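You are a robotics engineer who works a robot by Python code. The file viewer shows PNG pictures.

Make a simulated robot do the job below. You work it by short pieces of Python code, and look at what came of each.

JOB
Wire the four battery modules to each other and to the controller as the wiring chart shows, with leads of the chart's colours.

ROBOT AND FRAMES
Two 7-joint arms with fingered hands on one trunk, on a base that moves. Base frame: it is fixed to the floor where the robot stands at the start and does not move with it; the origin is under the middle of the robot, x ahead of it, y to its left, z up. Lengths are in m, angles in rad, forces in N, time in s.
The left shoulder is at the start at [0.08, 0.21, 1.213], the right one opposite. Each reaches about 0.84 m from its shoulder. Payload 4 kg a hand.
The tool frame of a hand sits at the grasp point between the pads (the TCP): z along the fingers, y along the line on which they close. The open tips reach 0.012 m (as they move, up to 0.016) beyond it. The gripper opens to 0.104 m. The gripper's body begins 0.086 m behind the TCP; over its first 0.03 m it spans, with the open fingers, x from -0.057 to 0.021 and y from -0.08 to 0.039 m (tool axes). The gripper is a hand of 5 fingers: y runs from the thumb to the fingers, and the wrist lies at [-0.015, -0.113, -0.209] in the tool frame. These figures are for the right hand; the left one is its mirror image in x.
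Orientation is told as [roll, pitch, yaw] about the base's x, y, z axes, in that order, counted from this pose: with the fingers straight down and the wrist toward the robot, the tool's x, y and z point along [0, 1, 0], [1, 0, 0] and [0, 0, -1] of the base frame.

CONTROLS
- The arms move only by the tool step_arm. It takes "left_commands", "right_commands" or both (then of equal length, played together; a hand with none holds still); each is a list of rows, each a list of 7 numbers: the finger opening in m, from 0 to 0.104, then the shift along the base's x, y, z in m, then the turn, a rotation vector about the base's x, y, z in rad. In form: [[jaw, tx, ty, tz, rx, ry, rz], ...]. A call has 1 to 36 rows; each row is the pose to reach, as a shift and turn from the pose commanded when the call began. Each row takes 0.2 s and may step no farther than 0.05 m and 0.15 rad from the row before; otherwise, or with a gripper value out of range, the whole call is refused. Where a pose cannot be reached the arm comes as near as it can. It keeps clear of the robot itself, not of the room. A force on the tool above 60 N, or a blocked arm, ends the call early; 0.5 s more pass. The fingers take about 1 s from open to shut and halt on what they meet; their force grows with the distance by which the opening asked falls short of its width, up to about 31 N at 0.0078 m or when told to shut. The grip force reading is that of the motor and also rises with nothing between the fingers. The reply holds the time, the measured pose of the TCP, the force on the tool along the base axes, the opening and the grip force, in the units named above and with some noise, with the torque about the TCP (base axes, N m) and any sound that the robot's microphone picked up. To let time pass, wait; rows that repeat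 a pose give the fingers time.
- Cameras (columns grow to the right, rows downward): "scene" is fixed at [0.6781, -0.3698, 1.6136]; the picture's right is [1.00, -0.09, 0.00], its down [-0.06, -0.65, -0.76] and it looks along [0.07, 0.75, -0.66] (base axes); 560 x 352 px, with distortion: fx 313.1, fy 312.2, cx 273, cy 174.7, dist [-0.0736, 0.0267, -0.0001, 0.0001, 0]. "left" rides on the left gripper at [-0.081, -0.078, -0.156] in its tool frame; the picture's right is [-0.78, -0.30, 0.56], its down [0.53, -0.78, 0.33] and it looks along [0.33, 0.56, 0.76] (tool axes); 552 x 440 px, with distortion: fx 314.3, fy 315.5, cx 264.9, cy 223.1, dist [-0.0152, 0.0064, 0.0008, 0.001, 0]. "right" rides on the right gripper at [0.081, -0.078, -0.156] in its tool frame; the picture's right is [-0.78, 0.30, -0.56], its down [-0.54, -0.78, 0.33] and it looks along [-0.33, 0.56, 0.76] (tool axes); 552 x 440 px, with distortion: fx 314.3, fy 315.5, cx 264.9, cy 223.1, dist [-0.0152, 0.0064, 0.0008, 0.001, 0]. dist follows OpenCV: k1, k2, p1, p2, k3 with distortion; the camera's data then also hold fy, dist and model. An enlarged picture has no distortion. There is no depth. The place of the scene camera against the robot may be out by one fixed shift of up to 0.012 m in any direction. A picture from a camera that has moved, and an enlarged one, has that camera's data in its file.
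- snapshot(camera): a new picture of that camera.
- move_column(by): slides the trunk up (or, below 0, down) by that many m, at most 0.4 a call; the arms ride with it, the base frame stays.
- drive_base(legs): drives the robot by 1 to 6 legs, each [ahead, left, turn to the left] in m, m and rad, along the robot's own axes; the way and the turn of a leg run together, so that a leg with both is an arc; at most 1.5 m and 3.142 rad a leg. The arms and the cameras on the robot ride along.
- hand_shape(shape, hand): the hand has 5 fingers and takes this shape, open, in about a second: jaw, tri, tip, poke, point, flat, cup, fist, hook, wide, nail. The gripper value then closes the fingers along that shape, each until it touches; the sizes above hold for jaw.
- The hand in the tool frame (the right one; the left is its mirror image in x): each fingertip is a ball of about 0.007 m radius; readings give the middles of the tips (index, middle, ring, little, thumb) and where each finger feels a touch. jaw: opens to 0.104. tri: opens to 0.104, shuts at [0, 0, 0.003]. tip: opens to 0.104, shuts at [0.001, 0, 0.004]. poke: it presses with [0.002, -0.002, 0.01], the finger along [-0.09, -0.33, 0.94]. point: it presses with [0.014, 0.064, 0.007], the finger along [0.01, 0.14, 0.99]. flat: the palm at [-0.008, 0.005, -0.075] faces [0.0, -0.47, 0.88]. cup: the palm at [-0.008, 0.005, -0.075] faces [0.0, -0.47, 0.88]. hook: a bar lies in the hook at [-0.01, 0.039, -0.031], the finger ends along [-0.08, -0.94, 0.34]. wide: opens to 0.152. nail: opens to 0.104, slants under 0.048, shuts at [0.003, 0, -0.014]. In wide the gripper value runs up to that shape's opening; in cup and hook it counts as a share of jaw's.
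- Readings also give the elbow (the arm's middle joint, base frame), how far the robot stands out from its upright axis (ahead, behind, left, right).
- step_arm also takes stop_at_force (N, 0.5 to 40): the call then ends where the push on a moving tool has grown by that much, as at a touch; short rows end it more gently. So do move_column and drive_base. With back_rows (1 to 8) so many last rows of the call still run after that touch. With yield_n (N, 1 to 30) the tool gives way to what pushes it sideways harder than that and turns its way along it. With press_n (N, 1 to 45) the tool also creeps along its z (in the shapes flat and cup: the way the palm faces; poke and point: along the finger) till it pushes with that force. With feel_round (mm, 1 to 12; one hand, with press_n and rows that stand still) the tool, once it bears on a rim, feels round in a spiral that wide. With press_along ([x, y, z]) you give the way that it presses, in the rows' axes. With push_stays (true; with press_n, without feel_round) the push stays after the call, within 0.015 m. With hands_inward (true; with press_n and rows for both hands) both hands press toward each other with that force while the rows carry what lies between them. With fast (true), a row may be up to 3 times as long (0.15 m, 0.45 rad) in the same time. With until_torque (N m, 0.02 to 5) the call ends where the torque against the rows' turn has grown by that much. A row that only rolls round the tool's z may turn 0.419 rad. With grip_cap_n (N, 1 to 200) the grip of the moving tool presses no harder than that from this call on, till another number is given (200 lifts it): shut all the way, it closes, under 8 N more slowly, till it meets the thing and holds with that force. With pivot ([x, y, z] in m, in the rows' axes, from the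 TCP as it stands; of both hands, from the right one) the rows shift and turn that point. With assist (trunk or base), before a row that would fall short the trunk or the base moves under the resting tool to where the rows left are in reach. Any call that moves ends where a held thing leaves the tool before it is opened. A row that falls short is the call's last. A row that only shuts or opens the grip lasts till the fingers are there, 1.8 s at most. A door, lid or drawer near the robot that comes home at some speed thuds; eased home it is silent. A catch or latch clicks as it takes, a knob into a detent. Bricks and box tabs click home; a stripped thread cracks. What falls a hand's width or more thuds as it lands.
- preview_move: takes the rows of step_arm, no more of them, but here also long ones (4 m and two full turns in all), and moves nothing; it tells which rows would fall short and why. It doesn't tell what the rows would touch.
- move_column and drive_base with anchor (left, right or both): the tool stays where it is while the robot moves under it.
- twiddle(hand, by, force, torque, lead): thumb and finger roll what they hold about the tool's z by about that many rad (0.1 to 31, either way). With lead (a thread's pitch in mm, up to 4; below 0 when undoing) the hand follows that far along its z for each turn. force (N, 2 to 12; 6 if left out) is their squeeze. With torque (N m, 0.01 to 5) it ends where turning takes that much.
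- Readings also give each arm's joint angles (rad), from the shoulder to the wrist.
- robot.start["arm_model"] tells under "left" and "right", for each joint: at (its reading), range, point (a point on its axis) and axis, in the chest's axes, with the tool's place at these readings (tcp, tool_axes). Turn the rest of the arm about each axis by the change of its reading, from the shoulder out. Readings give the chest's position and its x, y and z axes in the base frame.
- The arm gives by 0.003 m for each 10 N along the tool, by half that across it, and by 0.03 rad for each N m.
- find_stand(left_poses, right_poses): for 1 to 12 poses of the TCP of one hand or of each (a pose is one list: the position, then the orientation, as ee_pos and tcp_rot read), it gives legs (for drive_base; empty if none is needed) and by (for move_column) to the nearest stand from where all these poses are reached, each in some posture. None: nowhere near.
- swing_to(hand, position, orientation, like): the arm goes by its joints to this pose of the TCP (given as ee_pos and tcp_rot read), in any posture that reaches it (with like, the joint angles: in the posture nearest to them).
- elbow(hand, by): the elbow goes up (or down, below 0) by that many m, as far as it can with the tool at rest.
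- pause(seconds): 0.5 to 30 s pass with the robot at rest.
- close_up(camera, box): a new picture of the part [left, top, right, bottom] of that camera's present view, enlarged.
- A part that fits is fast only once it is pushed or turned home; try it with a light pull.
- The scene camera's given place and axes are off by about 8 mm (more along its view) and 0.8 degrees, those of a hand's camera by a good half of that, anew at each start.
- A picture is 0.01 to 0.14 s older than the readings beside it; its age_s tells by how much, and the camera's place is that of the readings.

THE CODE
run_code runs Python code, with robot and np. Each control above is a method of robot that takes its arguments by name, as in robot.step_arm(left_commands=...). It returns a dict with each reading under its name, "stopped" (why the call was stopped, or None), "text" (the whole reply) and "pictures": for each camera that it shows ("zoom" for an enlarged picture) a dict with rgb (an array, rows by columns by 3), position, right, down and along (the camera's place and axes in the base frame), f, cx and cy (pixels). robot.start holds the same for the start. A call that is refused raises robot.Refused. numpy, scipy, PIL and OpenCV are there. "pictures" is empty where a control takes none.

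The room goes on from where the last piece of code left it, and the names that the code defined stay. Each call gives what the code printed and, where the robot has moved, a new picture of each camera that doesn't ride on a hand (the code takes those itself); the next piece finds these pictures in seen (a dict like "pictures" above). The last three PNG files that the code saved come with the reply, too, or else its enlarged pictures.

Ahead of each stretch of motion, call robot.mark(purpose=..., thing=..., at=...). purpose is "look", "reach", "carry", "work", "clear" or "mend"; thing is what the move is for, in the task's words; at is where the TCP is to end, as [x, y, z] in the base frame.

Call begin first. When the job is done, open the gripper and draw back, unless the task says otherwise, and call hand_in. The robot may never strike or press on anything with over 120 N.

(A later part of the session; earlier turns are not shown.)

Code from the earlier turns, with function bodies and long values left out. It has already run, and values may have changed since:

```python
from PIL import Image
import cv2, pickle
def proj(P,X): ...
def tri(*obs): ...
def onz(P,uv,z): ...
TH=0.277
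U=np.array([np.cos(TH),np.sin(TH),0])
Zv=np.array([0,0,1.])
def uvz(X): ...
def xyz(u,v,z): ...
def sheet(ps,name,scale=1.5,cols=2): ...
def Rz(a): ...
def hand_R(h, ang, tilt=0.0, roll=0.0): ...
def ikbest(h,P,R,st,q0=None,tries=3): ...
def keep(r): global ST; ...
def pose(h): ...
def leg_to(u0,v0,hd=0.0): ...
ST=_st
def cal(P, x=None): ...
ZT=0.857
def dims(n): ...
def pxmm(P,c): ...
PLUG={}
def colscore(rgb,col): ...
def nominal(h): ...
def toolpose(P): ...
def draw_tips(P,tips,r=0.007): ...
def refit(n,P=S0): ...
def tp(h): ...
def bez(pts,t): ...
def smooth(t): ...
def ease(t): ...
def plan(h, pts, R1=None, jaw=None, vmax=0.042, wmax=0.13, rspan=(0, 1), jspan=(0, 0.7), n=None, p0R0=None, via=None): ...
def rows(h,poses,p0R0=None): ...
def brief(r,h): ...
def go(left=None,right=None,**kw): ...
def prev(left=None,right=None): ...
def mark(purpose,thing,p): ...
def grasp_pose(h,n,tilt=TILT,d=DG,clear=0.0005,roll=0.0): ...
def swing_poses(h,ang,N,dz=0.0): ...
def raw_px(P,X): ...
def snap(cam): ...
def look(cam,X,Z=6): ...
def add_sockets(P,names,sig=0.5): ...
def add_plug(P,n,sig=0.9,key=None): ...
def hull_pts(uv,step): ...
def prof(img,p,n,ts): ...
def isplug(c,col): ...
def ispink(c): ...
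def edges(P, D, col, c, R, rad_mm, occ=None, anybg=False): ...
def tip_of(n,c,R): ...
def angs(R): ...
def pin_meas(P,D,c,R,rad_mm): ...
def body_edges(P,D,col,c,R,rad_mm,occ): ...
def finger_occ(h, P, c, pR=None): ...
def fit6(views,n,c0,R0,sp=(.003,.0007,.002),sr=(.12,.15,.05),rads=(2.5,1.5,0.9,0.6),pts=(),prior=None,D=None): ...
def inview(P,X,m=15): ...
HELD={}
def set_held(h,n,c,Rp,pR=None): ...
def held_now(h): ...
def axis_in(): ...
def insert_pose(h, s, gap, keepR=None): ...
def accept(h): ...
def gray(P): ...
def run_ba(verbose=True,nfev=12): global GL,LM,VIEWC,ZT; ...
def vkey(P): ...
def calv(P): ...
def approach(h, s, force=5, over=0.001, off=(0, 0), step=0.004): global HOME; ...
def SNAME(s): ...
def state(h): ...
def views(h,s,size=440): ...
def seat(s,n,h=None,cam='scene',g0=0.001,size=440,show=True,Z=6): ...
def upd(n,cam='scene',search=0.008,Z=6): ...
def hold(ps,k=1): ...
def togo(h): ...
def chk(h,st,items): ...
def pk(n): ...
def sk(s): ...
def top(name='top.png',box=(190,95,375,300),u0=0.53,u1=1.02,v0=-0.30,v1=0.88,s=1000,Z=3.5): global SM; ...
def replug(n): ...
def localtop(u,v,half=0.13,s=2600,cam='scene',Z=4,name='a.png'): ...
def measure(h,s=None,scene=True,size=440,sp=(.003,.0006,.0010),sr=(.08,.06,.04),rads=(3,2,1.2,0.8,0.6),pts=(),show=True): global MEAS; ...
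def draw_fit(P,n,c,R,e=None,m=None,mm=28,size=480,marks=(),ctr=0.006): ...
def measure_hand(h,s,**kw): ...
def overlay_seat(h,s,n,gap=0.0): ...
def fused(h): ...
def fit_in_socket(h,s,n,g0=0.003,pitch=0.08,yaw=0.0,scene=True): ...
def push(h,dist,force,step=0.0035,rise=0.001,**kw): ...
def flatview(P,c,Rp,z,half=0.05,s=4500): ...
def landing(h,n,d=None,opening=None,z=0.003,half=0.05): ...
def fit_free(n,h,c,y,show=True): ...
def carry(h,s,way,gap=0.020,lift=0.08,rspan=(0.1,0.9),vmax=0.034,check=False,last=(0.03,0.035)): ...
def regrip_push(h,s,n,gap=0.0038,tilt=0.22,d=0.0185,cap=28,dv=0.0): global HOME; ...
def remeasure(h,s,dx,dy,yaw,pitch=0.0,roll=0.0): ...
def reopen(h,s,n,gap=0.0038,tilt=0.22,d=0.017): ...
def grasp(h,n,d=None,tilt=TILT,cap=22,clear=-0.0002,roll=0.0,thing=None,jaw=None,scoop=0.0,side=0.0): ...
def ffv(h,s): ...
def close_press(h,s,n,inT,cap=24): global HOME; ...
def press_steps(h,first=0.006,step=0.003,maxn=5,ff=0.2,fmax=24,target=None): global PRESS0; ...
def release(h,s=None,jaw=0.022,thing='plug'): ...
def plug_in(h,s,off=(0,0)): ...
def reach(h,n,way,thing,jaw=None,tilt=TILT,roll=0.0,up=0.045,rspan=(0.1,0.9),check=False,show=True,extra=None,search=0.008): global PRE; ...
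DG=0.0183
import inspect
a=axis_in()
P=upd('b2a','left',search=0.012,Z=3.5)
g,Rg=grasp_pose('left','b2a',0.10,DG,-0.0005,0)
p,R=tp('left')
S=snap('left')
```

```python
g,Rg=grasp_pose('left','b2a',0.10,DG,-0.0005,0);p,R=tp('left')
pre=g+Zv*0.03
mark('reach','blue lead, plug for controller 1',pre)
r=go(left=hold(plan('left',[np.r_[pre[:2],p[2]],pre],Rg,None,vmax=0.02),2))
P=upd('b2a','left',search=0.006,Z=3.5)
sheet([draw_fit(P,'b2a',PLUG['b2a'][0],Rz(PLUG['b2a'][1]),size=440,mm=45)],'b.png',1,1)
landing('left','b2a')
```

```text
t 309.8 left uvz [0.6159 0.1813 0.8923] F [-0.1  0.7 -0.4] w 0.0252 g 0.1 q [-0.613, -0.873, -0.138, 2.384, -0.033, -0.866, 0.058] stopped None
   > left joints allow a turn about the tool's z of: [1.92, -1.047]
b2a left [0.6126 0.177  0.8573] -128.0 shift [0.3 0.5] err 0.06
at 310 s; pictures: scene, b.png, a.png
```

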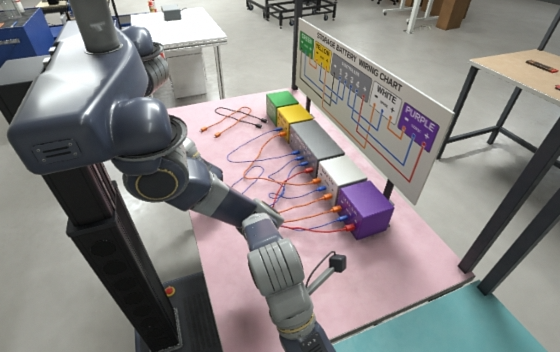

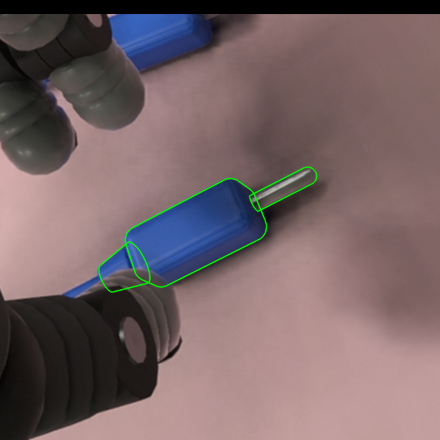

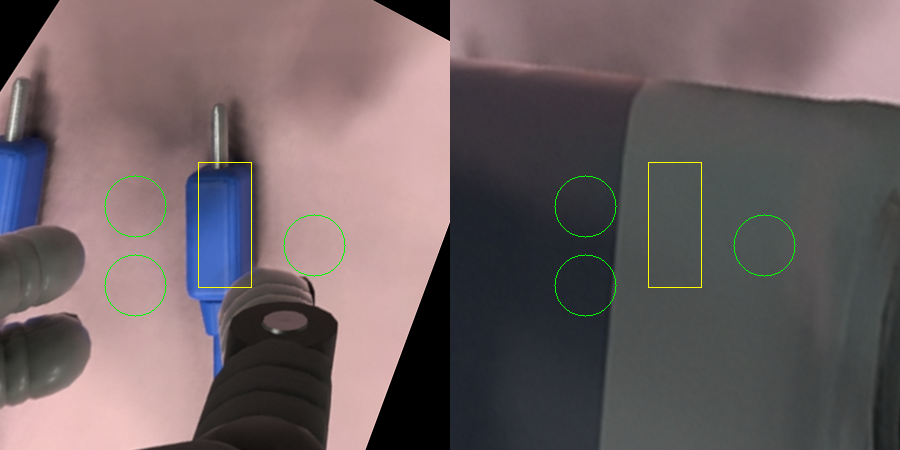

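```python
r=grasp('left','b2a',tilt=0.10,clear=-0.0005,thing='blue lead, plug for controller 1')
print(ST['left_fingertips'])
measure('left',scene=False)
carry('left','C1',[xyz(0.66,0.30,0.95),xyz(0.82,0.36,0.97)],lift=0.07,check=True)
```

```text
t 312.4 left uvz [0.6141 0.1814 0.8631] F [-0.1  0.5  1. ] w 0.0058 g 22.1 q [-0.618, -0.867, -0.129, 2.285, -0.033, -0.77, 0.049] stopped None
   > left_touch: [[-0.009, 0.005, 0.0039], [0.011, 0.0048, 0.0033], -, -, [-0.0004, -0.0064, 0.0028]]
   > left joints allow a turn about the tool's z of: [2.094, -0.873]
held [-0.0039 -0.0003  0.0058]
[[-0.0092, 0.0084, 0.0045], [0.0119, 0.0093, 0.004], [0.0247, -0.0072, -0.0617], [0.0355, -0.0072, -0.0677], [0.0007, -0.0124, 0.0023]]
in hand [-0.0047 -0.0024  0.007 ] moved [ 0.9 -2.1 -1.1] angles [-134.6   -0.6   -4.3] dp [ 0.3  0.6 -0.1] d0 [ 0.3  0.6 -0.1] rms 0.54 sd [1.  1.4 2.5] [[63, 10, 4, True]]
28 every row is in reach
left fingertips at the last pose, as now bent (base frame): [[0.811, 0.608, 0.894], [0.789, 0.602, 0.892], [0.774, 0.583, 0.958], [0.763, 0.579, 0.962], [0.806, 0.586, 0.895]]
[[0.614, 0.182, 0.87], [0.615, 0.184, 0.879], [0.618, 0.189, 0.889], [0.622, 0.196, 0.899], [0.628, 0.206, 0.908], [0.637, 0.217, 0.916], [0.648, 0.23, 0.923], [0.66, 0.242, 0.929], [0.674, 0.256, 0.935], [0.689, 0.268, 0.939], [0.706, 0.281, 0.942], [0.724, 0.293, 0.945], [0.743, 0.304, 0.946], [0.762, 0.314, 0.947], [0.781, 0.323, 0.947], [0.801, 0.331, 0.946], [0.82, 0.338, 0.944], [0.839, 0.343, 0.941], [0.857, 0.347, 0.938], [0.874, 0.351, 0.933], [0.889, 0.353, 0.928], [0.903, 0.354, 0.922], [0.914, 0.355, 0.915], [0.923, 0.355, 0.909], [0.93, 0.355, 0.903], [0.935, 0.355, 0.898], [0.935, 0.355, 0.898], [0.935, 0.355, 0.898]]
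at 313 s; pictures: scene, a.png
```

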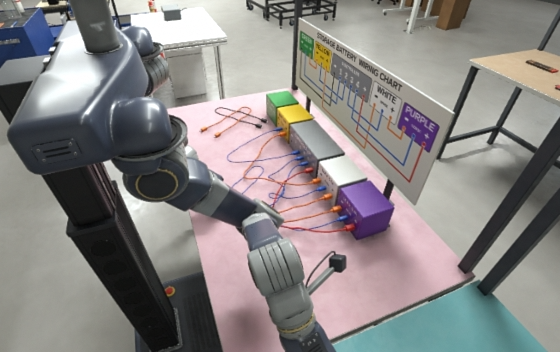

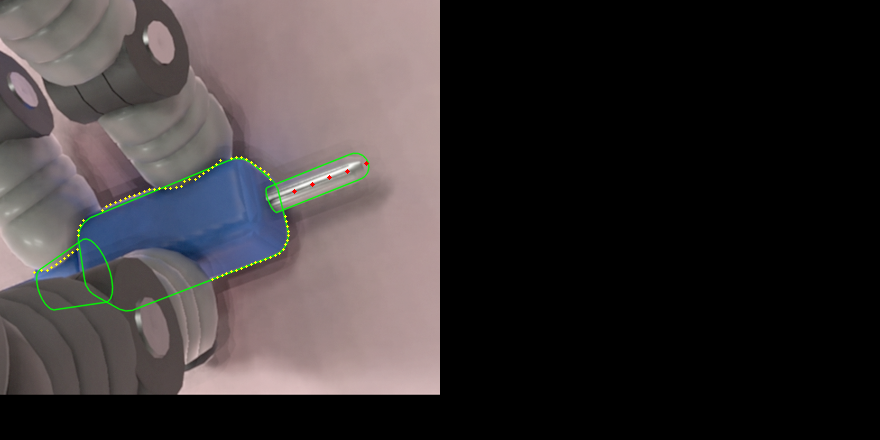

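```python
H=HELD['left'];p,R=MEAS['pR'];H['R']=R.T@Rz(TH+np.radians(-133.5));H['c']=np.array([-0.0045,-0.0018,0.0062])
r=carry('left','C1',[xyz(0.66,0.30,0.95),xyz(0.82,0.36,0.97)],lift=0.07)
print(ST['left_fingertips'])
```

```text
t 318.6 left uvz [0.9336 0.355  0.8983] F [0.1 0.2 0. ] w 0.0016 g 15.3 q [-0.155, 0.497, -0.106, 1.372, -0.628, -1.946, 1.733] stopped None
   > left_touch: [[-0.0083, 0.0037, 0.0035], [0.0065, 0.0062, 0.0061], -, -, [-0.0019, -0.0068, 0.0036]]
   > left joints allow a turn about the tool's z of: [5.236, -1.745]
in hand [-0.0069 -0.0029  0.0079] moved [ 2.6 -0.9 -1.5] angles [-6.9  4.6 -3.3] dp [0.1 0.8 0.3] d0 [0.6 0.7 0.4] rms 0.38 sd [0.5 0.9 0.9] [[62, 0, 4, True], [28, 20, 4, True]]
tip - socket (uvz, mm) [-18.4  -5.1   2.1]
[[-0.01, 0.0072, 0.0046], [0.0105, 0.0079, 0.0055], [0.0255, -0.0029, -0.0657], [0.0368, -0.0064, -0.0703], [-0.0009, -0.012, 0.0037]]
at 319 s; pictures: scene, a.png
```

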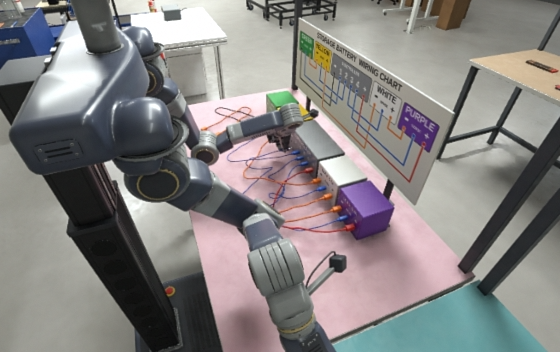

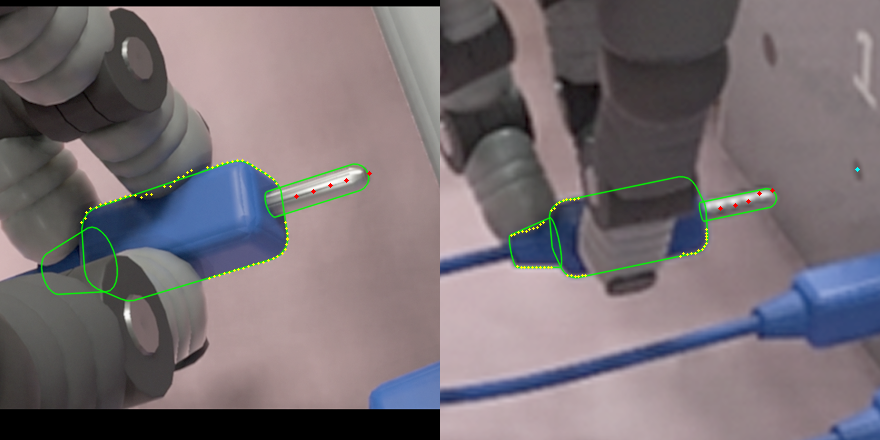

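```python
ok=plug_in('left','C1');print(ok)
overlay_seat('left','C1','b2a')
```

```text
t 321.2 left uvz [0.9601 0.3557 0.8976] F [-7.3  1.  -0.6] w 0.0015 g 22.7 q [-0.168, 0.693, -0.059, 1.068, -0.609, -1.99, 1.813] stopped stopped in row 9 (left hand): the force on the tool changed by as much as was asked; the commanded pose now lies on the row's line, as far along as the tool got
   > left_touch: [[-0.001, 0.0059, 0.0038], [0.005, 0.0046, 0.008], -, -, [-0.0034, -0.0069, 0.0042]]
   > left joints allow a turn about the tool's z of: [4.887, -1.396]
   > stopped in row 9 (left hand): the force on the tool changed by as much as was asked; the commanded pose now lies on the row's line, as far along as the tool got
   to home (uvz, mm) [ 6.5 -0.7  1.3]
 cmd 12 moved [ 7.1  0.2 -0.7] F [-18.4   2.1  -1. ] T [-0.    0.24 -0.06] tips x [-0.0023, 0.0085, -0.0008] SNAP
True
at 322 s; pictures: scene, a.png
```

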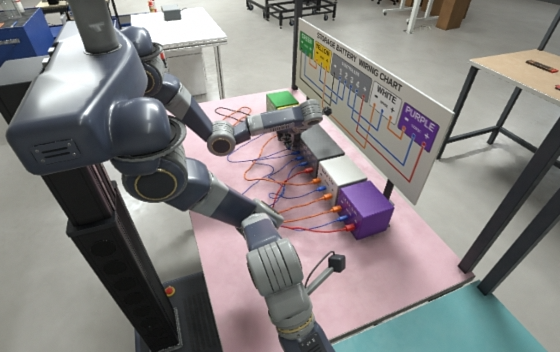

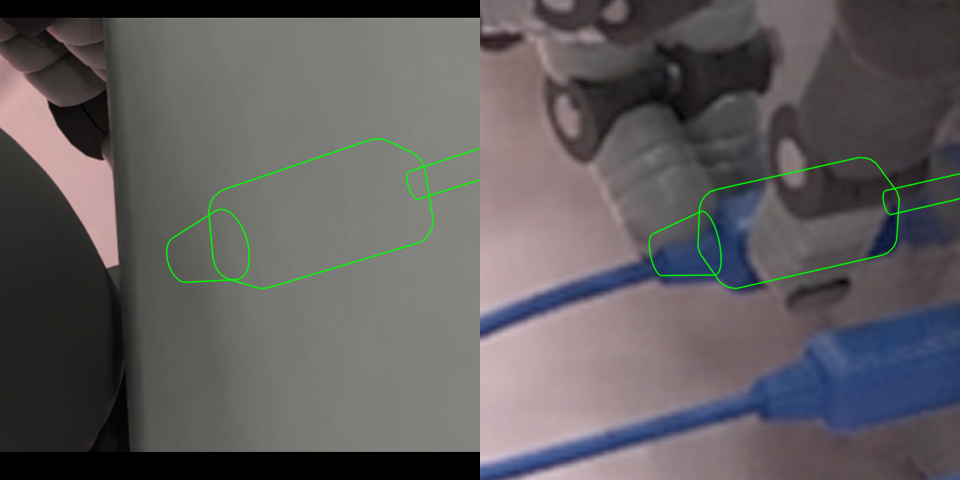

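```python
r=release('left','C1',jaw=0.019,thing='blue lead, plug in controller 1')
print(ST['left_fingertips'])
localtop(0.82,0.62,0.19,1900)
print(robot.start['arm_model']['left'])
```

```text
t 323.5 left uvz [0.9635 0.3565 0.8986] F [ 0.1 -0.2 -0.5] w 0.0206 g 0.0 q [-0.169, 0.686, -0.061, 1.093, -0.614, -1.988, 1.815] stopped None
   > left joints allow a turn about the tool's z of: [4.887, -1.396]
[[-0.009, 0.017, 0.0041], [0.0088, 0.017, 0.0041], [0.0247, -0.0077, -0.055], [0.0373, -0.0079, -0.0622], [0.0002, -0.0183, 0.0029]]
{'at': [0.02094, 0.85242, -0.02164, 1.77395, 0.0185, -1.97885, 0.01187], 'range': [[-1.8675, 1.8675], [-1.15192, 2.16421], [-2.56563, 2.56563], [0.03491, 2.56563], [-2.86234, 2.86234], [-2.00713, 2.00713], [-3.00197, 3.00197]], 'point': [[0.0768, 0.2099, 0.0703], [0.077, 0.2099, 0.0003], [0.1449, 0.2113, -0.0588], [0.2901, 0.2148, -0.2117], [0.3198, 0.2135, -0.1182], [0.42, 0.2113, 0.0595], [0.4623, 0.2113, 0.0038]], 'axis': [[-0.0025, -0.0001, 1.0], [0.021, -0.9998, 0.0], [-0.7543, -0.0158, 0.6563], [0.0068, -0.9998, -0.0163], [-0.4908, 0.0109, -0.8712], [-0.0094, -0.9999, -0.0072], [-0.6049, -0.0001, 0.7963]], 'slides': [False, False, False, False, False, False, False], 'tcp': [0.5342, 0.1963, -0.1493], 'tool_axes': [[0.0, 1.0, 0.0001], [1.0, 0.0, 0.0039], [0.0039, 0.0001, -1.0]]}
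at 324 s; pictures: scene, a.png
```

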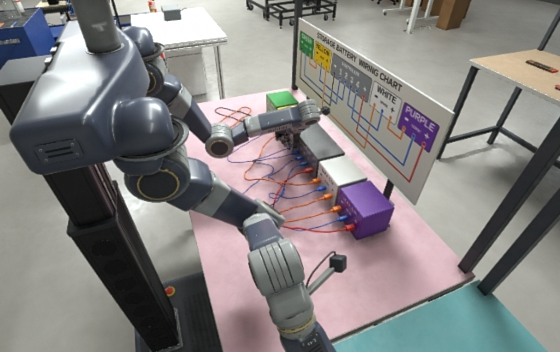

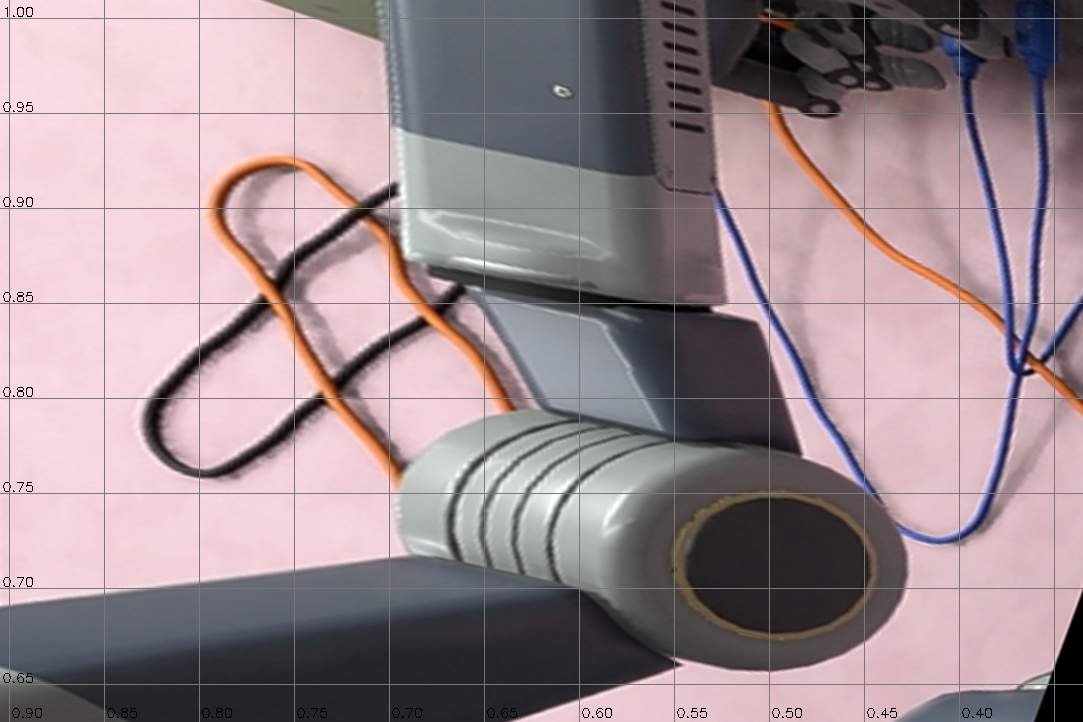

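```python
import types
fs=[(k,v) for k,v in globals().items() if isinstance(v,types.FunctionType)]
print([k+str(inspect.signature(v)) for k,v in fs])
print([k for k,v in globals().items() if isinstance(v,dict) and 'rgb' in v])
print(ST.keys())
print(ST['text'] if 'text' in ST else '')
```

```text
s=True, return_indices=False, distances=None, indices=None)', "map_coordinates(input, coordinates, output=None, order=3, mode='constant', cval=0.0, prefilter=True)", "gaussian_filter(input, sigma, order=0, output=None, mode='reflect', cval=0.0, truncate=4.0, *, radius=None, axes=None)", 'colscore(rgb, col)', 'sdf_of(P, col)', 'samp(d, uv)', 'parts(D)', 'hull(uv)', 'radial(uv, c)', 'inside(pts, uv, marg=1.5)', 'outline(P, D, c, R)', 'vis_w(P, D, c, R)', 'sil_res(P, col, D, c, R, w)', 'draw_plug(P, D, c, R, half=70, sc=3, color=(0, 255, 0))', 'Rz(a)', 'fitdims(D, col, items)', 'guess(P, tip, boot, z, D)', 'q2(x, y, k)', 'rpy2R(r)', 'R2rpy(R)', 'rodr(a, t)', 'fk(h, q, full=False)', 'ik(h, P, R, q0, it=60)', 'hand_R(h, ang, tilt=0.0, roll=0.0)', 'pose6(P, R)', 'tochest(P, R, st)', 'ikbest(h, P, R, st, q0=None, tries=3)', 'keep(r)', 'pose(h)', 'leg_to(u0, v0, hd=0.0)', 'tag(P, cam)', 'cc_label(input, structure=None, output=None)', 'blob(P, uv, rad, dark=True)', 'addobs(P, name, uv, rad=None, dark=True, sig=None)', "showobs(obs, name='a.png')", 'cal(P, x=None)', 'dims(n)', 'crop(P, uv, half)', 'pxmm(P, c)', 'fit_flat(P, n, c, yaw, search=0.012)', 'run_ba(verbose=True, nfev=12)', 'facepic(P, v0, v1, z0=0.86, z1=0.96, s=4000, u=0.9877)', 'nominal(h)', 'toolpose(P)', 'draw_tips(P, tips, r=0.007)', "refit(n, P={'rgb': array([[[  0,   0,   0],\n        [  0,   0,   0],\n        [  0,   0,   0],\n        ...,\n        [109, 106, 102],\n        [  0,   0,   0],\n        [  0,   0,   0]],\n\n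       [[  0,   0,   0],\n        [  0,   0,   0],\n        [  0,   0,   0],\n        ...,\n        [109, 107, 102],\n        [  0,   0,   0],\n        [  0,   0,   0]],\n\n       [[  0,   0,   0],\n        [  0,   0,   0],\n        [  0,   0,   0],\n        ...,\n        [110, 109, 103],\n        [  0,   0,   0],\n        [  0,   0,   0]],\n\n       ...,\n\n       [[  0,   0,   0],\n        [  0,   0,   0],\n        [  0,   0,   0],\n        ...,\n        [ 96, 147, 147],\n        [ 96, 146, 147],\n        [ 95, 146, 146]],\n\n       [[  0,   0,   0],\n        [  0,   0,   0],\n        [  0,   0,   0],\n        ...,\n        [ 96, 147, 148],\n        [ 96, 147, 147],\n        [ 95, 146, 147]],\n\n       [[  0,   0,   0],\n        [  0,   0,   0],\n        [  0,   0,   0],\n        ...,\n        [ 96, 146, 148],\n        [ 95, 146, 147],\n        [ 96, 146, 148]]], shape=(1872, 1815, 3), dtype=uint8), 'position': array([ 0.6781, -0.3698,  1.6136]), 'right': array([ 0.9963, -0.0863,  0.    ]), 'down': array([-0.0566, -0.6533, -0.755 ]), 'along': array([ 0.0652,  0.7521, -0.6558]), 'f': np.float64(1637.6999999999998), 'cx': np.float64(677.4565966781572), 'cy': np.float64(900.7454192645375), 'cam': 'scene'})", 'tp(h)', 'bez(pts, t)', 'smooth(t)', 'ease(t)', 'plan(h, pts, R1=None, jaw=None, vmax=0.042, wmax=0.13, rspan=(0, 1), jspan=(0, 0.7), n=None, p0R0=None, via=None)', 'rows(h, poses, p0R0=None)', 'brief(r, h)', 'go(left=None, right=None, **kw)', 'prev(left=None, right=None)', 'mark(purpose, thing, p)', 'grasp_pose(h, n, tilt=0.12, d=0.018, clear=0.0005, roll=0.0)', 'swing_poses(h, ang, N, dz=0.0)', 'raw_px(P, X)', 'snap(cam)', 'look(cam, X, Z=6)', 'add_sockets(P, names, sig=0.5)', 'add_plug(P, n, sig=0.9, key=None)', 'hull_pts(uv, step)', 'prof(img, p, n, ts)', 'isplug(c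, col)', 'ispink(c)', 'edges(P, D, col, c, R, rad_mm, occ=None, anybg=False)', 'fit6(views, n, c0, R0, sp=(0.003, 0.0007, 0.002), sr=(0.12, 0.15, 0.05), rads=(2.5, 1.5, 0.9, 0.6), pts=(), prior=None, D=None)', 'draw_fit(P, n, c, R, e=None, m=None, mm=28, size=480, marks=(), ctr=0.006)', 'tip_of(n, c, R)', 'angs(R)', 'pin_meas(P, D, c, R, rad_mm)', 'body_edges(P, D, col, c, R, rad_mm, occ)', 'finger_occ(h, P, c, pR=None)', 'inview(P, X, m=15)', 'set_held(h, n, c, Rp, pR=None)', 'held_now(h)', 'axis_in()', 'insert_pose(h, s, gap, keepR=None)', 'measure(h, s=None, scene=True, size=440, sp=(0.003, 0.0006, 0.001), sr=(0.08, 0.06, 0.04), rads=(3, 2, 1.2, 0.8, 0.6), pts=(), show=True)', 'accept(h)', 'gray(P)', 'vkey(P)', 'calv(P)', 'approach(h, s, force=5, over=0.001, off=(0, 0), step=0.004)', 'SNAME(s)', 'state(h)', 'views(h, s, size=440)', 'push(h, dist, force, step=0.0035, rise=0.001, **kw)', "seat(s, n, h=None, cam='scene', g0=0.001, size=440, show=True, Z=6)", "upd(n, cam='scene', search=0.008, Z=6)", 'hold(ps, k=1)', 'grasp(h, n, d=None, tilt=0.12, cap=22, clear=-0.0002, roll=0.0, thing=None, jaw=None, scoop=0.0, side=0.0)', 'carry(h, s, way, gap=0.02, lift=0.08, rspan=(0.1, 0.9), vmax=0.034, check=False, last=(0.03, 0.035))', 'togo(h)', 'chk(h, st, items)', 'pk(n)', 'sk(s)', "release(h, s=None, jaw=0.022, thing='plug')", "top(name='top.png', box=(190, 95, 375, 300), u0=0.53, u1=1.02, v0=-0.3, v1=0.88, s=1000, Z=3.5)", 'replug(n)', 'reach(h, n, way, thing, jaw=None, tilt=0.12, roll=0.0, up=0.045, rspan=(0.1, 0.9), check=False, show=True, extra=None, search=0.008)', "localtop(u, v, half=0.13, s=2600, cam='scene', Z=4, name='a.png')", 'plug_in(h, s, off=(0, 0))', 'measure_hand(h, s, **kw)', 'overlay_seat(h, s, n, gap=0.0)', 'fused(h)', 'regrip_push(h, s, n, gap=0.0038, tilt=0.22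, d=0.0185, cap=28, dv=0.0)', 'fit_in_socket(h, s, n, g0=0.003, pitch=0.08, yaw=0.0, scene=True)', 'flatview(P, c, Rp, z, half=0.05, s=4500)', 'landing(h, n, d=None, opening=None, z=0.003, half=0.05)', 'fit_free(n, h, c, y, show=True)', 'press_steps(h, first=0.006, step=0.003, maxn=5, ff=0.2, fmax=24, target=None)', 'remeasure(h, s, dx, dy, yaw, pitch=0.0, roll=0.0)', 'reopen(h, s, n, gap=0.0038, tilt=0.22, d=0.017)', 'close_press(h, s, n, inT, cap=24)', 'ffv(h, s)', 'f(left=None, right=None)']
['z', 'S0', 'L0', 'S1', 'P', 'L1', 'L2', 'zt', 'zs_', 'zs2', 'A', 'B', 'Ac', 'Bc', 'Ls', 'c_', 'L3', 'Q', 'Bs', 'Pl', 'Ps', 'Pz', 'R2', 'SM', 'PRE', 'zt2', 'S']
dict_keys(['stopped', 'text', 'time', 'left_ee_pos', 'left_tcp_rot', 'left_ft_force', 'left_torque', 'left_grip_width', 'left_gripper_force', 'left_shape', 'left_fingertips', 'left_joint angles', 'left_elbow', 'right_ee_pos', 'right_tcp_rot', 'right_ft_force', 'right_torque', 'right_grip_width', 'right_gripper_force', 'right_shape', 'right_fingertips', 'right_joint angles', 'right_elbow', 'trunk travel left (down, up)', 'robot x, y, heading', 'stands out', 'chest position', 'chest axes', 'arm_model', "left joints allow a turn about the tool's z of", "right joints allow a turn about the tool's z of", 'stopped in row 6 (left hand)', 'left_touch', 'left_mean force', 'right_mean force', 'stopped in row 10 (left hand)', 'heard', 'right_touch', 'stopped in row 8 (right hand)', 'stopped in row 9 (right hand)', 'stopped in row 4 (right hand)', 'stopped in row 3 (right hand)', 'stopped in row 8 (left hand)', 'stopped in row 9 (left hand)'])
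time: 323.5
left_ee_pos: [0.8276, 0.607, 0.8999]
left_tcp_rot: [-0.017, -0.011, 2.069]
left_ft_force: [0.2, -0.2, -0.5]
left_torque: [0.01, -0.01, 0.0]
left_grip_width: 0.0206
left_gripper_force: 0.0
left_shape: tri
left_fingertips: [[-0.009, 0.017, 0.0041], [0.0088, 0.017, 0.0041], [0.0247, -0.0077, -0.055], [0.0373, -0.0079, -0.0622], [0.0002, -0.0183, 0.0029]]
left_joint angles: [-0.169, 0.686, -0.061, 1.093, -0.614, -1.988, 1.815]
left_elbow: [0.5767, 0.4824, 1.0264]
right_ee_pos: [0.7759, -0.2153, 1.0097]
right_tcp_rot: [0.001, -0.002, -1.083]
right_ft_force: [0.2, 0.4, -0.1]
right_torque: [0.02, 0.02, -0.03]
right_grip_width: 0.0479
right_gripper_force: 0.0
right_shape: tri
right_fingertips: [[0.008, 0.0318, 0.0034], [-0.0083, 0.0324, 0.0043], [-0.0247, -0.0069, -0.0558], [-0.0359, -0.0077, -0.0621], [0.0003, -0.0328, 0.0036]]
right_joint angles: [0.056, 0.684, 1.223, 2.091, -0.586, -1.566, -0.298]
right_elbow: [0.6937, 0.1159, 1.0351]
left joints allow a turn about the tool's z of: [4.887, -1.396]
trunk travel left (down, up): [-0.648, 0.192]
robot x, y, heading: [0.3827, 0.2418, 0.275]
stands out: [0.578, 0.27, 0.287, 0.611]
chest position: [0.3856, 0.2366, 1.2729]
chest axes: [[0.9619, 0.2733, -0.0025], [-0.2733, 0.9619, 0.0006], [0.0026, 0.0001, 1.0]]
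at 324 s; pictures: none, as the robot has not moved
```

```python
d=np.radians
items={'kb':(xyz(0.947,0.645,0.863),d(-60),0.2),'G-':(LM['G-']-U*0.018+Zv*0.004,0,0.14),'ka':(xyz(0.905,0.615,0.863),d(-60),0.14),'C-':(LM['C-']-U*0.018+Zv*0.004,0,0.14),
 'o1b':(xyz(0.735,0.59,0.863),d(-140),0.14),'G+':(LM['G+']-U*0.018+Zv*0.004,0,0.14),'o1a':(xyz(0.682,0.66,0.863),d(-152),0.14),'o1a2':(xyz(0.64,0.6,0.863),d(-175),0.14),'Y-':(LM['Y-']-U*0.018+Zv*0.004,0,0.14),
 'b2b':(xyz(0.646,0.142,0.863),d(-137),0.1),'Gs':(LM['Gs']-U*0.018+Zv*0.004,0,0.1)}
for st in [(0.434,0.128,0,1.273),(0.43,0.22,0,1.273),(0.43,0.30,0,1.273),(0.43,0.40,0,1.273)]:
    print(st)
    for n,(X,ang,t) in items.items():
        q0=[-0.6,-0.5,-0.1,2.2,0,-1.1,0] if ang<-2 else [-0.17,0.69,-0.06,1.09,-0.6,-1.9,1.8]
        q,e=ikbest('left',X,hand_R('left',ang,t),st,q0=q0);print('  ',n,q.round(2),round(e,4))
print(list(LM.keys()))
```

```text
(0.434, 0.128, 0, 1.273)
   kb [ 0.73  0.53  0.07  1.17  0.32 -1.13 -0.26] 0.0
   G- [ 0.44  0.7   0.12  1.04 -0.57 -1.3   1.11] 0.0
   ka [ 0.68  0.36  0.11  1.42  0.25 -1.19 -0.24] 0.0
   C- [-0.28  0.53  0.22  1.31 -0.77 -1.7   1.54] 0.0
   o1b [-1.32 -0.89  1.7   1.27  1.54 -1.53 -1.44] 0.0
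   G+ [ 0.26  0.59  0.12  1.21 -0.62 -1.43  1.21] 0.0
   o1a [-1.38 -1.02  1.72  0.97  1.62 -1.7  -1.83] 0.0
   o1a2 [-1.26 -1.01  1.54  1.26  1.55 -1.8  -1.99] 0.0
   Y- [ 0.12  0.54  0.13  1.29 -0.66 -1.52  1.31] 0.0
   b2b [-0.66 -0.56 -0.09  2.2   0.11 -1.   -0.1 ] 0.0
   Gs [ 0.35  0.67  0.12  1.1  -0.62 -1.39  1.15] 0.0
(0.43, 0.22, 0, 1.273)
   kb [ 0.56  0.35  0.03  1.42  0.21 -1.14 -0.03] 0.0
   G- [ 0.23  0.59  0.12  1.21 -0.63 -1.45  1.24] 0.0
   ka [ 0.49  0.19  0.06  1.63  0.13 -1.17  0.01] 0.0
   C- [-0.52  0.62  0.31  1.18 -0.86 -1.76  1.71] 0.0
   o1b [-1.18 -0.75  1.54  1.59  1.4  -1.47 -1.22] 0.0
   G+ [ 0.03  0.54  0.14  1.29 -0.69 -1.56  1.36] 0.0
   o1a [-1.19 -0.9   1.59  1.38  1.54 -1.63 -1.59] 0.0
   o1a2 [-1.12 -0.91  1.39  1.6   1.51 -1.72 -1.75] 0.0
   Y- [-0.13  0.53  0.17  1.31 -0.73 -1.64  1.47] 0.0
   b2b [-0.63 -0.26 -0.4   2.02 -0.13 -1.13  0.22] 0.0
   Gs [ 0.13  0.58  0.14  1.23 -0.68 -1.53  1.28] 0.0
(0.43, 0.3, 0, 1.273)
   kb [ 0.4   0.23 -0.02  1.56  0.08 -1.13  0.2 ] 0.0
   G- [ 0.03  0.53  0.14  1.3  -0.69 -1.56  1.36] 0.0
   ka [ 0.31  0.08 -0.01  1.74 -0.03 -1.17  0.27] 0.0
   C- [-0.68  0.74  0.36  1.01 -0.91 -1.8   1.87] 0.0
   o1b [-1.05 -0.63  1.35  1.8   1.24 -1.43 -1.05] 0.0
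   G+ [-0.19  0.53  0.19  1.31 -0.75 -1.66  1.5 ] 0.0
   o1a [-1.05 -0.8   1.42  1.66  1.45 -1.57 -1.41] 0.0
   o1a2 [-1.03 -0.84  1.22  1.82  1.42 -1.64 -1.56] 0.0
   Y- [-0.37  0.56  0.25  1.27 -0.8  -1.72  1.6 ] 0.0
   b2b [-0.66  0.04 -0.6   1.8  -0.18 -1.21  0.49] 0.0
   Gs [-0.09  0.55  0.18  1.27 -0.73 -1.64  1.41] 0.0
(0.43, 0.4, 0, 1.273)
   kb [ 0.18  0.16 -0.11  1.65 -0.12 -1.15  0.53] 0.0
   G- [-0.25  0.54  0.21  1.3  -0.77 -1.69  1.53] 0.0
   ka [ 0.09  0.04 -0.14  1.78 -0.25 -1.22  0.64] 0.0
   C- [-0.75  0.95  0.27  0.63 -0.84 -1.81  2.14] 0.0
   o1b [-0.84 -0.45  0.97  1.98  0.95 -1.4  -0.87] 0.0
   G+ [-0.47  0.6   0.29  1.22 -0.84 -1.75  1.67] 0.0
   o1a [-0.9  -0.7   1.14  1.92  1.28 -1.47 -1.19] 0.0
   o1a2 [-0.99 -0.73  0.96  2.02  1.24 -1.52 -1.3 ] 0.0
   Y- [-0.61  0.67  0.35  1.11 -0.89 -1.78  1.78] 0.0
   b2b [-0.82  0.42 -0.71  1.45 -0.09 -1.22  0.78] 0.0
   Gs [-0.37  0.59  0.27  1.23 -0.82 -1.74  1.57] 0.0
['C+', 'C-', 'C1', 'C2', 'C3', 'C4', 'G+', 'G-', 'Gs', 'P+', 'P-', 'Ps', 'W+', 'W-', 'Ws', 'Y+', 'Y-', 'Ys', 'b1a', 'b1b', 'b2a', 'b2b', 'b3a', 'b3b', 'b4a', 'b4b', 'cC+', 'cC-', 'cC1', 'cC2', 'cC3', 'cC4', 'cP+', 'cP-', 'cPs', 'cW+', 'cW-', 'cWs', 'cY+', 'cYs', 'o1a', 'o1b', 'o2a', 'o2b', 'o3a', 'o3b', 'ra', 'rb', 'f1', 'o3a2']
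at 324 s; pictures: none, as the robot has not moved
```

```python
p,R=tp('left');a=axis_in()
tgt=xyz(0.925,0.635-0.172,0.975);R1=hand_R('left',np.radians(-52),0.2)
ps=plan('left',[p+Zv*0.075-a*0.02,xyz(0.925,0.39,0.985),tgt],R1,0.027,rspan=(0.3,1.0),jspan=(0.3,0.9),wmax=0.145)
print(np.array([uvz(x[1]) for x in ps]).round(3).tolist())
txt=robot.preview_move(left_commands=rows('left',ps))['text'];print(txt)
print(leg_to(0.43,0.30))
if txt.startswith('every row'):
    mark('reach','black lead, plug for green minus',xyz(0.925,0.635,0.975))
    go(left=ps)
    r=keep(robot.drive_base(legs=[leg_to(0.43,0.30)]));print(r['stopped'],r['robot x, y, heading'],uvz(np.r_[r['robot x, y, heading'][:2],0]),uvz(tp('left')[0]))
    Ps=cal(look('scene',xyz(0.93,0.63,ZT),6));Pl=cal(look('left',xyz(0.93,0.63,ZT),2.5))
    sheet([Ps,Pl],'a.png',1,2)
```

```text
[[0.962, 0.357, 0.904], [0.96, 0.357, 0.911], [0.957, 0.358, 0.921], [0.954, 0.359, 0.931], [0.949, 0.363, 0.943], [0.944, 0.368, 0.955], [0.939, 0.377, 0.965], [0.934, 0.389, 0.972], [0.931, 0.402, 0.976], [0.928, 0.416, 0.978], [0.927, 0.429, 0.978], [0.926, 0.44, 0.977], [0.925, 0.45, 0.977], [0.925, 0.458, 0.976], [0.925, 0.463, 0.975]]
every row is in reach
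left fingertips at the last pose, as now bent (base frame): [[0.78, 0.706, 0.974], [0.766, 0.716, 0.971], [0.73, 0.713, 1.025], [0.718, 0.72, 1.03], [0.752, 0.683, 0.973]]
[-0.004408964561600842, 0.17207052309021448, 0.0020000000000000018]
t 327.6 left uvz [0.9248 0.4636 0.9753] F [ 0.6  0.  -0.6] w 0.0268 g 0.1 q [-0.079, 0.36, 0.504, 1.895, -0.141, -1.532, 0.229] stopped None
   > left joints allow a turn about the tool's z of: [3.84, -3.142]
None [0.3312, 0.4053, 0.283] [0.4294 0.2993 0.    ] [0.9192 0.6389 0.9754]
at 330 s; pictures: scene, a.png
```

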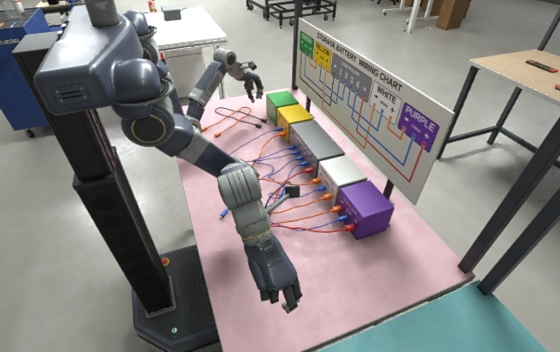

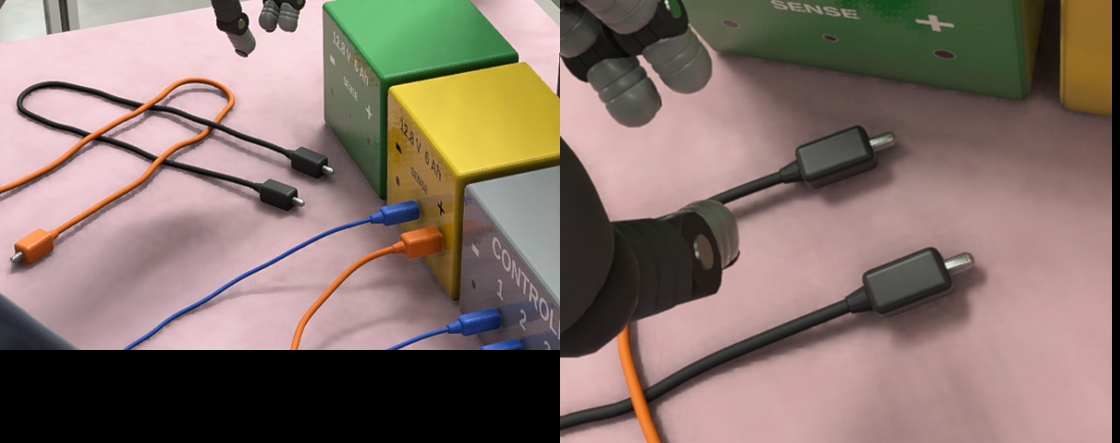

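```python
print(dims('kb'))
print([k for k,v in fs][:30])
def ray(P,uv):
    d=P['along']+P['right']*(uv[0]-P['cx'])/P['f']+P['down']*(uv[1]-P['cy'])/P['f'];return P['position'],d/np.linalg.norm(d)
def tri2(obs):
    A=np.zeros((3,3));b=np.zeros(3)
    for P,uv in obs:
        o,d=ray(P,uv);M=np.eye(3)-np.outer(d,d);A+=M;b+=M@o
    X=np.linalg.solve(A,b);return X,[np.round(proj(P,X)-uv,1) for P,uv in obs]
for nm,a_,b_ in (('kb tip',(332,172),(891,138)),('kb boot',(281,151),(783,176)),('ka tip',(302,203),(971,260)),('ka boot',(250,186),(850,303))):
    X,e=tri2([(Ps,np.array(a_,float)),(Pl,np.array(b_,float)-[560,0])]);print(nm,uvz(X),e)
```

```text
{'L': 0.028, 'W': 0.015, 'H': 0.015, 'r': 0.003, 'b0': 0.0046, 'b1': 0.0032, 'bl': 0.0078, 'pr': 0.0027, 'pl': 0.0095, 'cr': 0.0026}
['save', 'mosaic', 'ray', 'proj', 'tri', 'onz', 'uvz', 'xyz', 'topview', 'zoom', 'sheet', 'least_squares', 'distance_transform_edt', 'map_coordinates', 'gaussian_filter', 'colscore', 'sdf_of', 'samp', 'parts', 'hull', 'radial', 'inside', 'outline', 'vis_w', 'sil_res', 'draw_plug', 'Rz', 'fitdims', 'guess', 'q2']
kb tip [0.9642 0.6163 0.8573] [array([-0.3,  0.1]), array([ 0.2, -0.6])]
kb boot [0.9375 0.6519 0.8618] [array([ 3. , -0.4]), array([-2.9,  5.5])]
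ka tip [0.928  0.5811 0.8585] [array([ 0., -0.]), array([-0. ,  0.1])]
ka boot [0.9011 0.6176 0.8578] [array([ 2.9, -0. ]), array([-3.3,  5.6])]
at 330 s; pictures: none, as the robot has not moved
```

```python
ray=dict(fs)['ray'];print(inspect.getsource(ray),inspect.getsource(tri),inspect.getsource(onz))
ims=[]
for n,tip in (('kb',(0.9642,0.6163)),('ka',(0.928,0.5811))):
    y=TH+np.radians(-53);c=xyz(tip[0],tip[1],ZT+0.0075)-Rz(y)[:,0]*0.0225
    vs=[(cal(look(cam,c,Z)),[],True) for cam,Z in (('left',5),('scene',6))]
    c6,R6,I=fit6(vs,n,c,Rz(y),sp=(.004,.004,.002),sr=(.2,.1,.1));print(n,uvz(c6),round((c6[2]-ZT)*1e3,1),angs(R6),I['rms'],I['sd'],I['n'])
    ims+=[draw_fit(P,n,c6,R6,e,m,mm=35,size=420) for P,e,m,k in I['E']]
    PLUG[n]=(c6,np.arctan2(R6[1,0],R6[0,0]))
sheet(ims,'a.png',1,2)
```

```text
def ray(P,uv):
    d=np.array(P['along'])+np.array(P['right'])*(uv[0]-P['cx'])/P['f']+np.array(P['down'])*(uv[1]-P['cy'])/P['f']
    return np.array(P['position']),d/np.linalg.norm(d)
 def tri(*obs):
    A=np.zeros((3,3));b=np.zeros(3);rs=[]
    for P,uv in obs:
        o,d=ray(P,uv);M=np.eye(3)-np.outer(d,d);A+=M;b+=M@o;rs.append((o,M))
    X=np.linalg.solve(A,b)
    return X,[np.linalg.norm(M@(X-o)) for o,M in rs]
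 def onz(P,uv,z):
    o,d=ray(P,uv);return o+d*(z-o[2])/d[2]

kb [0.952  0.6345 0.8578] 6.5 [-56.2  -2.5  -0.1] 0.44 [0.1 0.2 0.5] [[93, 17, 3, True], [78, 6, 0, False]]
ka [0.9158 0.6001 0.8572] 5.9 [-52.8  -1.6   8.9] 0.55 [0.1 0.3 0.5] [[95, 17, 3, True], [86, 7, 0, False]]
at 330 s; pictures: a.png
```

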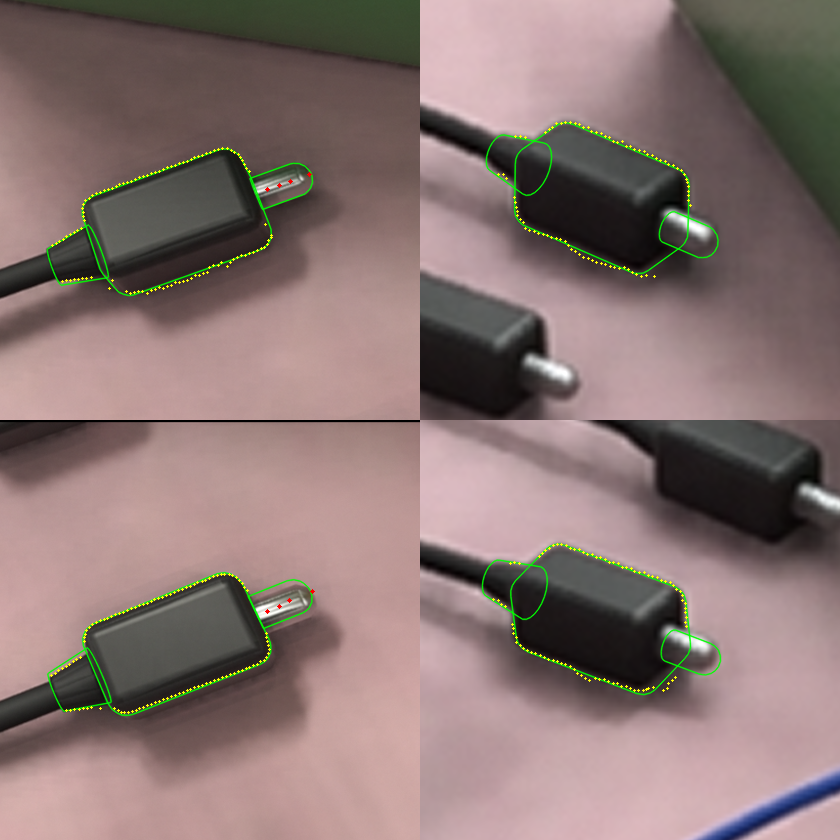

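```python
c,y=PLUG['kb'];Rp=Rz(y)
for cam,Z in (('left',5),('scene',6)):
    P=cal(look(cam,c,Z));img=cv2.GaussianBlur(P['rgb'].astype(np.float32),(0,0),1.0)
    a_,b_=proj(P,np.array([c,c+Rp[:,0]*0.01]));t=(b_-a_)/np.linalg.norm(b_-a_);nn=np.array([-t[1],t[0]]);k=pxmm(P,c)
    print(cam,k)
    for s_ in np.arange(-14,16,1.0):
        q=a_+nn*s_*k;v_=img[int(round(q[1])),int(round(q[0]))];print(s_,v_.round().astype(int),round(float((v_[0]-v_[1])/(v_[0]+v_[1]+16)),3),end=' | ')
    print()
```

```text
left 5.3228735065737975
-14.0 [109  87  84] 0.1 | -13.0 [110  89  86] 0.098 | -12.0 [109  87  85] 0.103 | -11.0 [111  90  88] 0.098 | -10.0 [103  84  83] 0.094 | -9.0 [65 58 54] 0.052 | -8.0 [51 51 48] -0.005 | -7.0 [80 80 75] -0.001 | -6.0 [82 82 78] -0.0 | -5.0 [82 82 78] -0.003 | -4.0 [85 85 80] -0.0 | -3.0 [85 85 81] 0.002 | -2.0 [86 86 82] -0.002 | -1.0 [89 89 84] 0.002 | 0.0 [89 89 84] -0.003 | 1.0 [90 90 84] -0.001 | 2.0 [81 81 76] -0.003 | 3.0 [41 40 38] 0.01 | 4.0 [36 35 32] 0.019 | 5.0 [33 27 27] 0.079 | 6.0 [51 40 40] 0.102 | 7.0 [48 38 38] 0.097 | 8.0 [45 34 34] 0.111 | 9.0 [55 44 43] 0.097 | 10.0 [73 58 58] 0.107 | 11.0 [83 65 65] 0.109 | 12.0 [90 71 70] 0.107 | 13.0 [98 76 75] 0.112 | 14.0 [103  80  79] 0.112 | 15.0 [111  87  85] 0.115 | 
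scene 1.2788130684544148
-14.0 [136 113 114] 0.087 | -13.0 [138 115 116] 0.086 | -12.0 [136 114 115] 0.084 | -11.0 [133 112 113] 0.078 | -10.0 [100  91  90] 0.045 | -9.0 [83 79 78] 0.02 | -8.0 [75 76 75] -0.005 | -7.0 [74 77 76] -0.015 | -6.0 [75 78 77] -0.02 | -5.0 [76 80 78] -0.02 | -4.0 [79 81 79] -0.013 | -3.0 [71 73 71] -0.011 | -2.0 [52 52 51] -0.002 | -1.0 [41 40 40] 0.011 | 0.0 [34 31 30] 0.044 | 1.0 [31 26 26] 0.071 | 2.0 [30 24 25] 0.075 | 3.0 [28 23 23] 0.076 | 4.0 [27 22 22] 0.079 | 5.0 [26 21 21] 0.077 | 6.0 [24 19 20] 0.08 | 7.0 [23 18 19] 0.095 | 8.0 [27 20 21] 0.104 | 9.0 [45 35 37] 0.102 | 10.0 [59 47 48] 0.099 | 11.0 [80 64 66] 0.101 | 12.0 [91 74 76] 0.097 | 13.0 [109  89  92] 0.094 | 14.0 [122 100 104] 0.092 | 15.0 [136 112 116] 0.091 |
at 330 s; pictures: 1556_zoom.png, 1558_zoom.png
```

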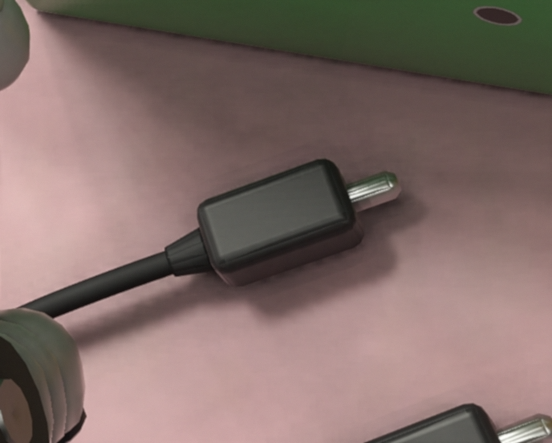

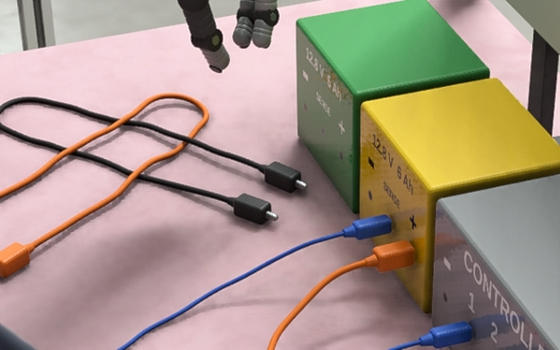

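```python
p,R=tp('left')
P=cal(look('scene',p+Zv*0.05,6));sc=2.4
im=cv2.resize(P['rgb'],None,fx=sc,fy=sc,interpolation=cv2.INTER_CUBIC)
def pl(x,y,z): return tuple((proj(P,p+R@np.array([x,y,z]))*sc+ (sc-1)/2).round().astype(int).tolist())
for y in (0,0.02,0.04,0.06):
    cv2.line(im,pl(-0.009,y,0.01),pl(-0.009,y,-0.13),(0,255,255),1);cv2.putText(im,'y%d'%round(y*1e3),pl(-0.009,y,0.018),0,0.45,(0,0,255),1)
for z in np.arange(0,-0.131,-0.02):
    cv2.line(im,pl(-0.009,0,z),pl(-0.009,0.07,z),(0,255,255),1);cv2.putText(im,'z%d'%round(z*1e3),pl(-0.009,0.072,z),0,0.45,(0,0,255),1)
for t in ST['left_fingertips']: cv2.circle(im,pl(*t),3,(255,0,0),-1)
Image.fromarray(im).save('a.png')
Pl=cal(look('left',p+R@[-0.009,0.03,-0.03],1.6));im=cv2.resize(Pl['rgb'],None,fx=2,fy=2,interpolation=cv2.INTER_CUBIC);P=Pl;sc=2
for y in (0,0.02,0.04,0.06):
    cv2.line(im,pl(-0.009,y,0.01),pl(-0.009,y,-0.09),(0,255,255),1);cv2.putText(im,'y%d'%round(y*1e3),pl(-0.009,y,0.018),0,0.45,(255,255,0),1)
for z in np.arange(0,-0.091,-0.02):
    cv2.line(im,pl(-0.009,0,z),pl(-0.009,0.07,z),(0,255,255),1);cv2.putText(im,'z%d'%round(z*1e3),pl(-0.009,0.072,z),0,0.45,(255,255,0),1)
Image.fromarray(im).save('b.png');print(ST['left_fingertips'])
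```

```text
[[-0.0091, 0.0194, 0.0038], [0.0086, 0.0198, 0.0044], [0.0247, -0.0077, -0.055], [0.0373, -0.0079, -0.0622], [-0.0006, -0.0209, 0.0032]]
at 330 s; pictures: a.png, b.png
```

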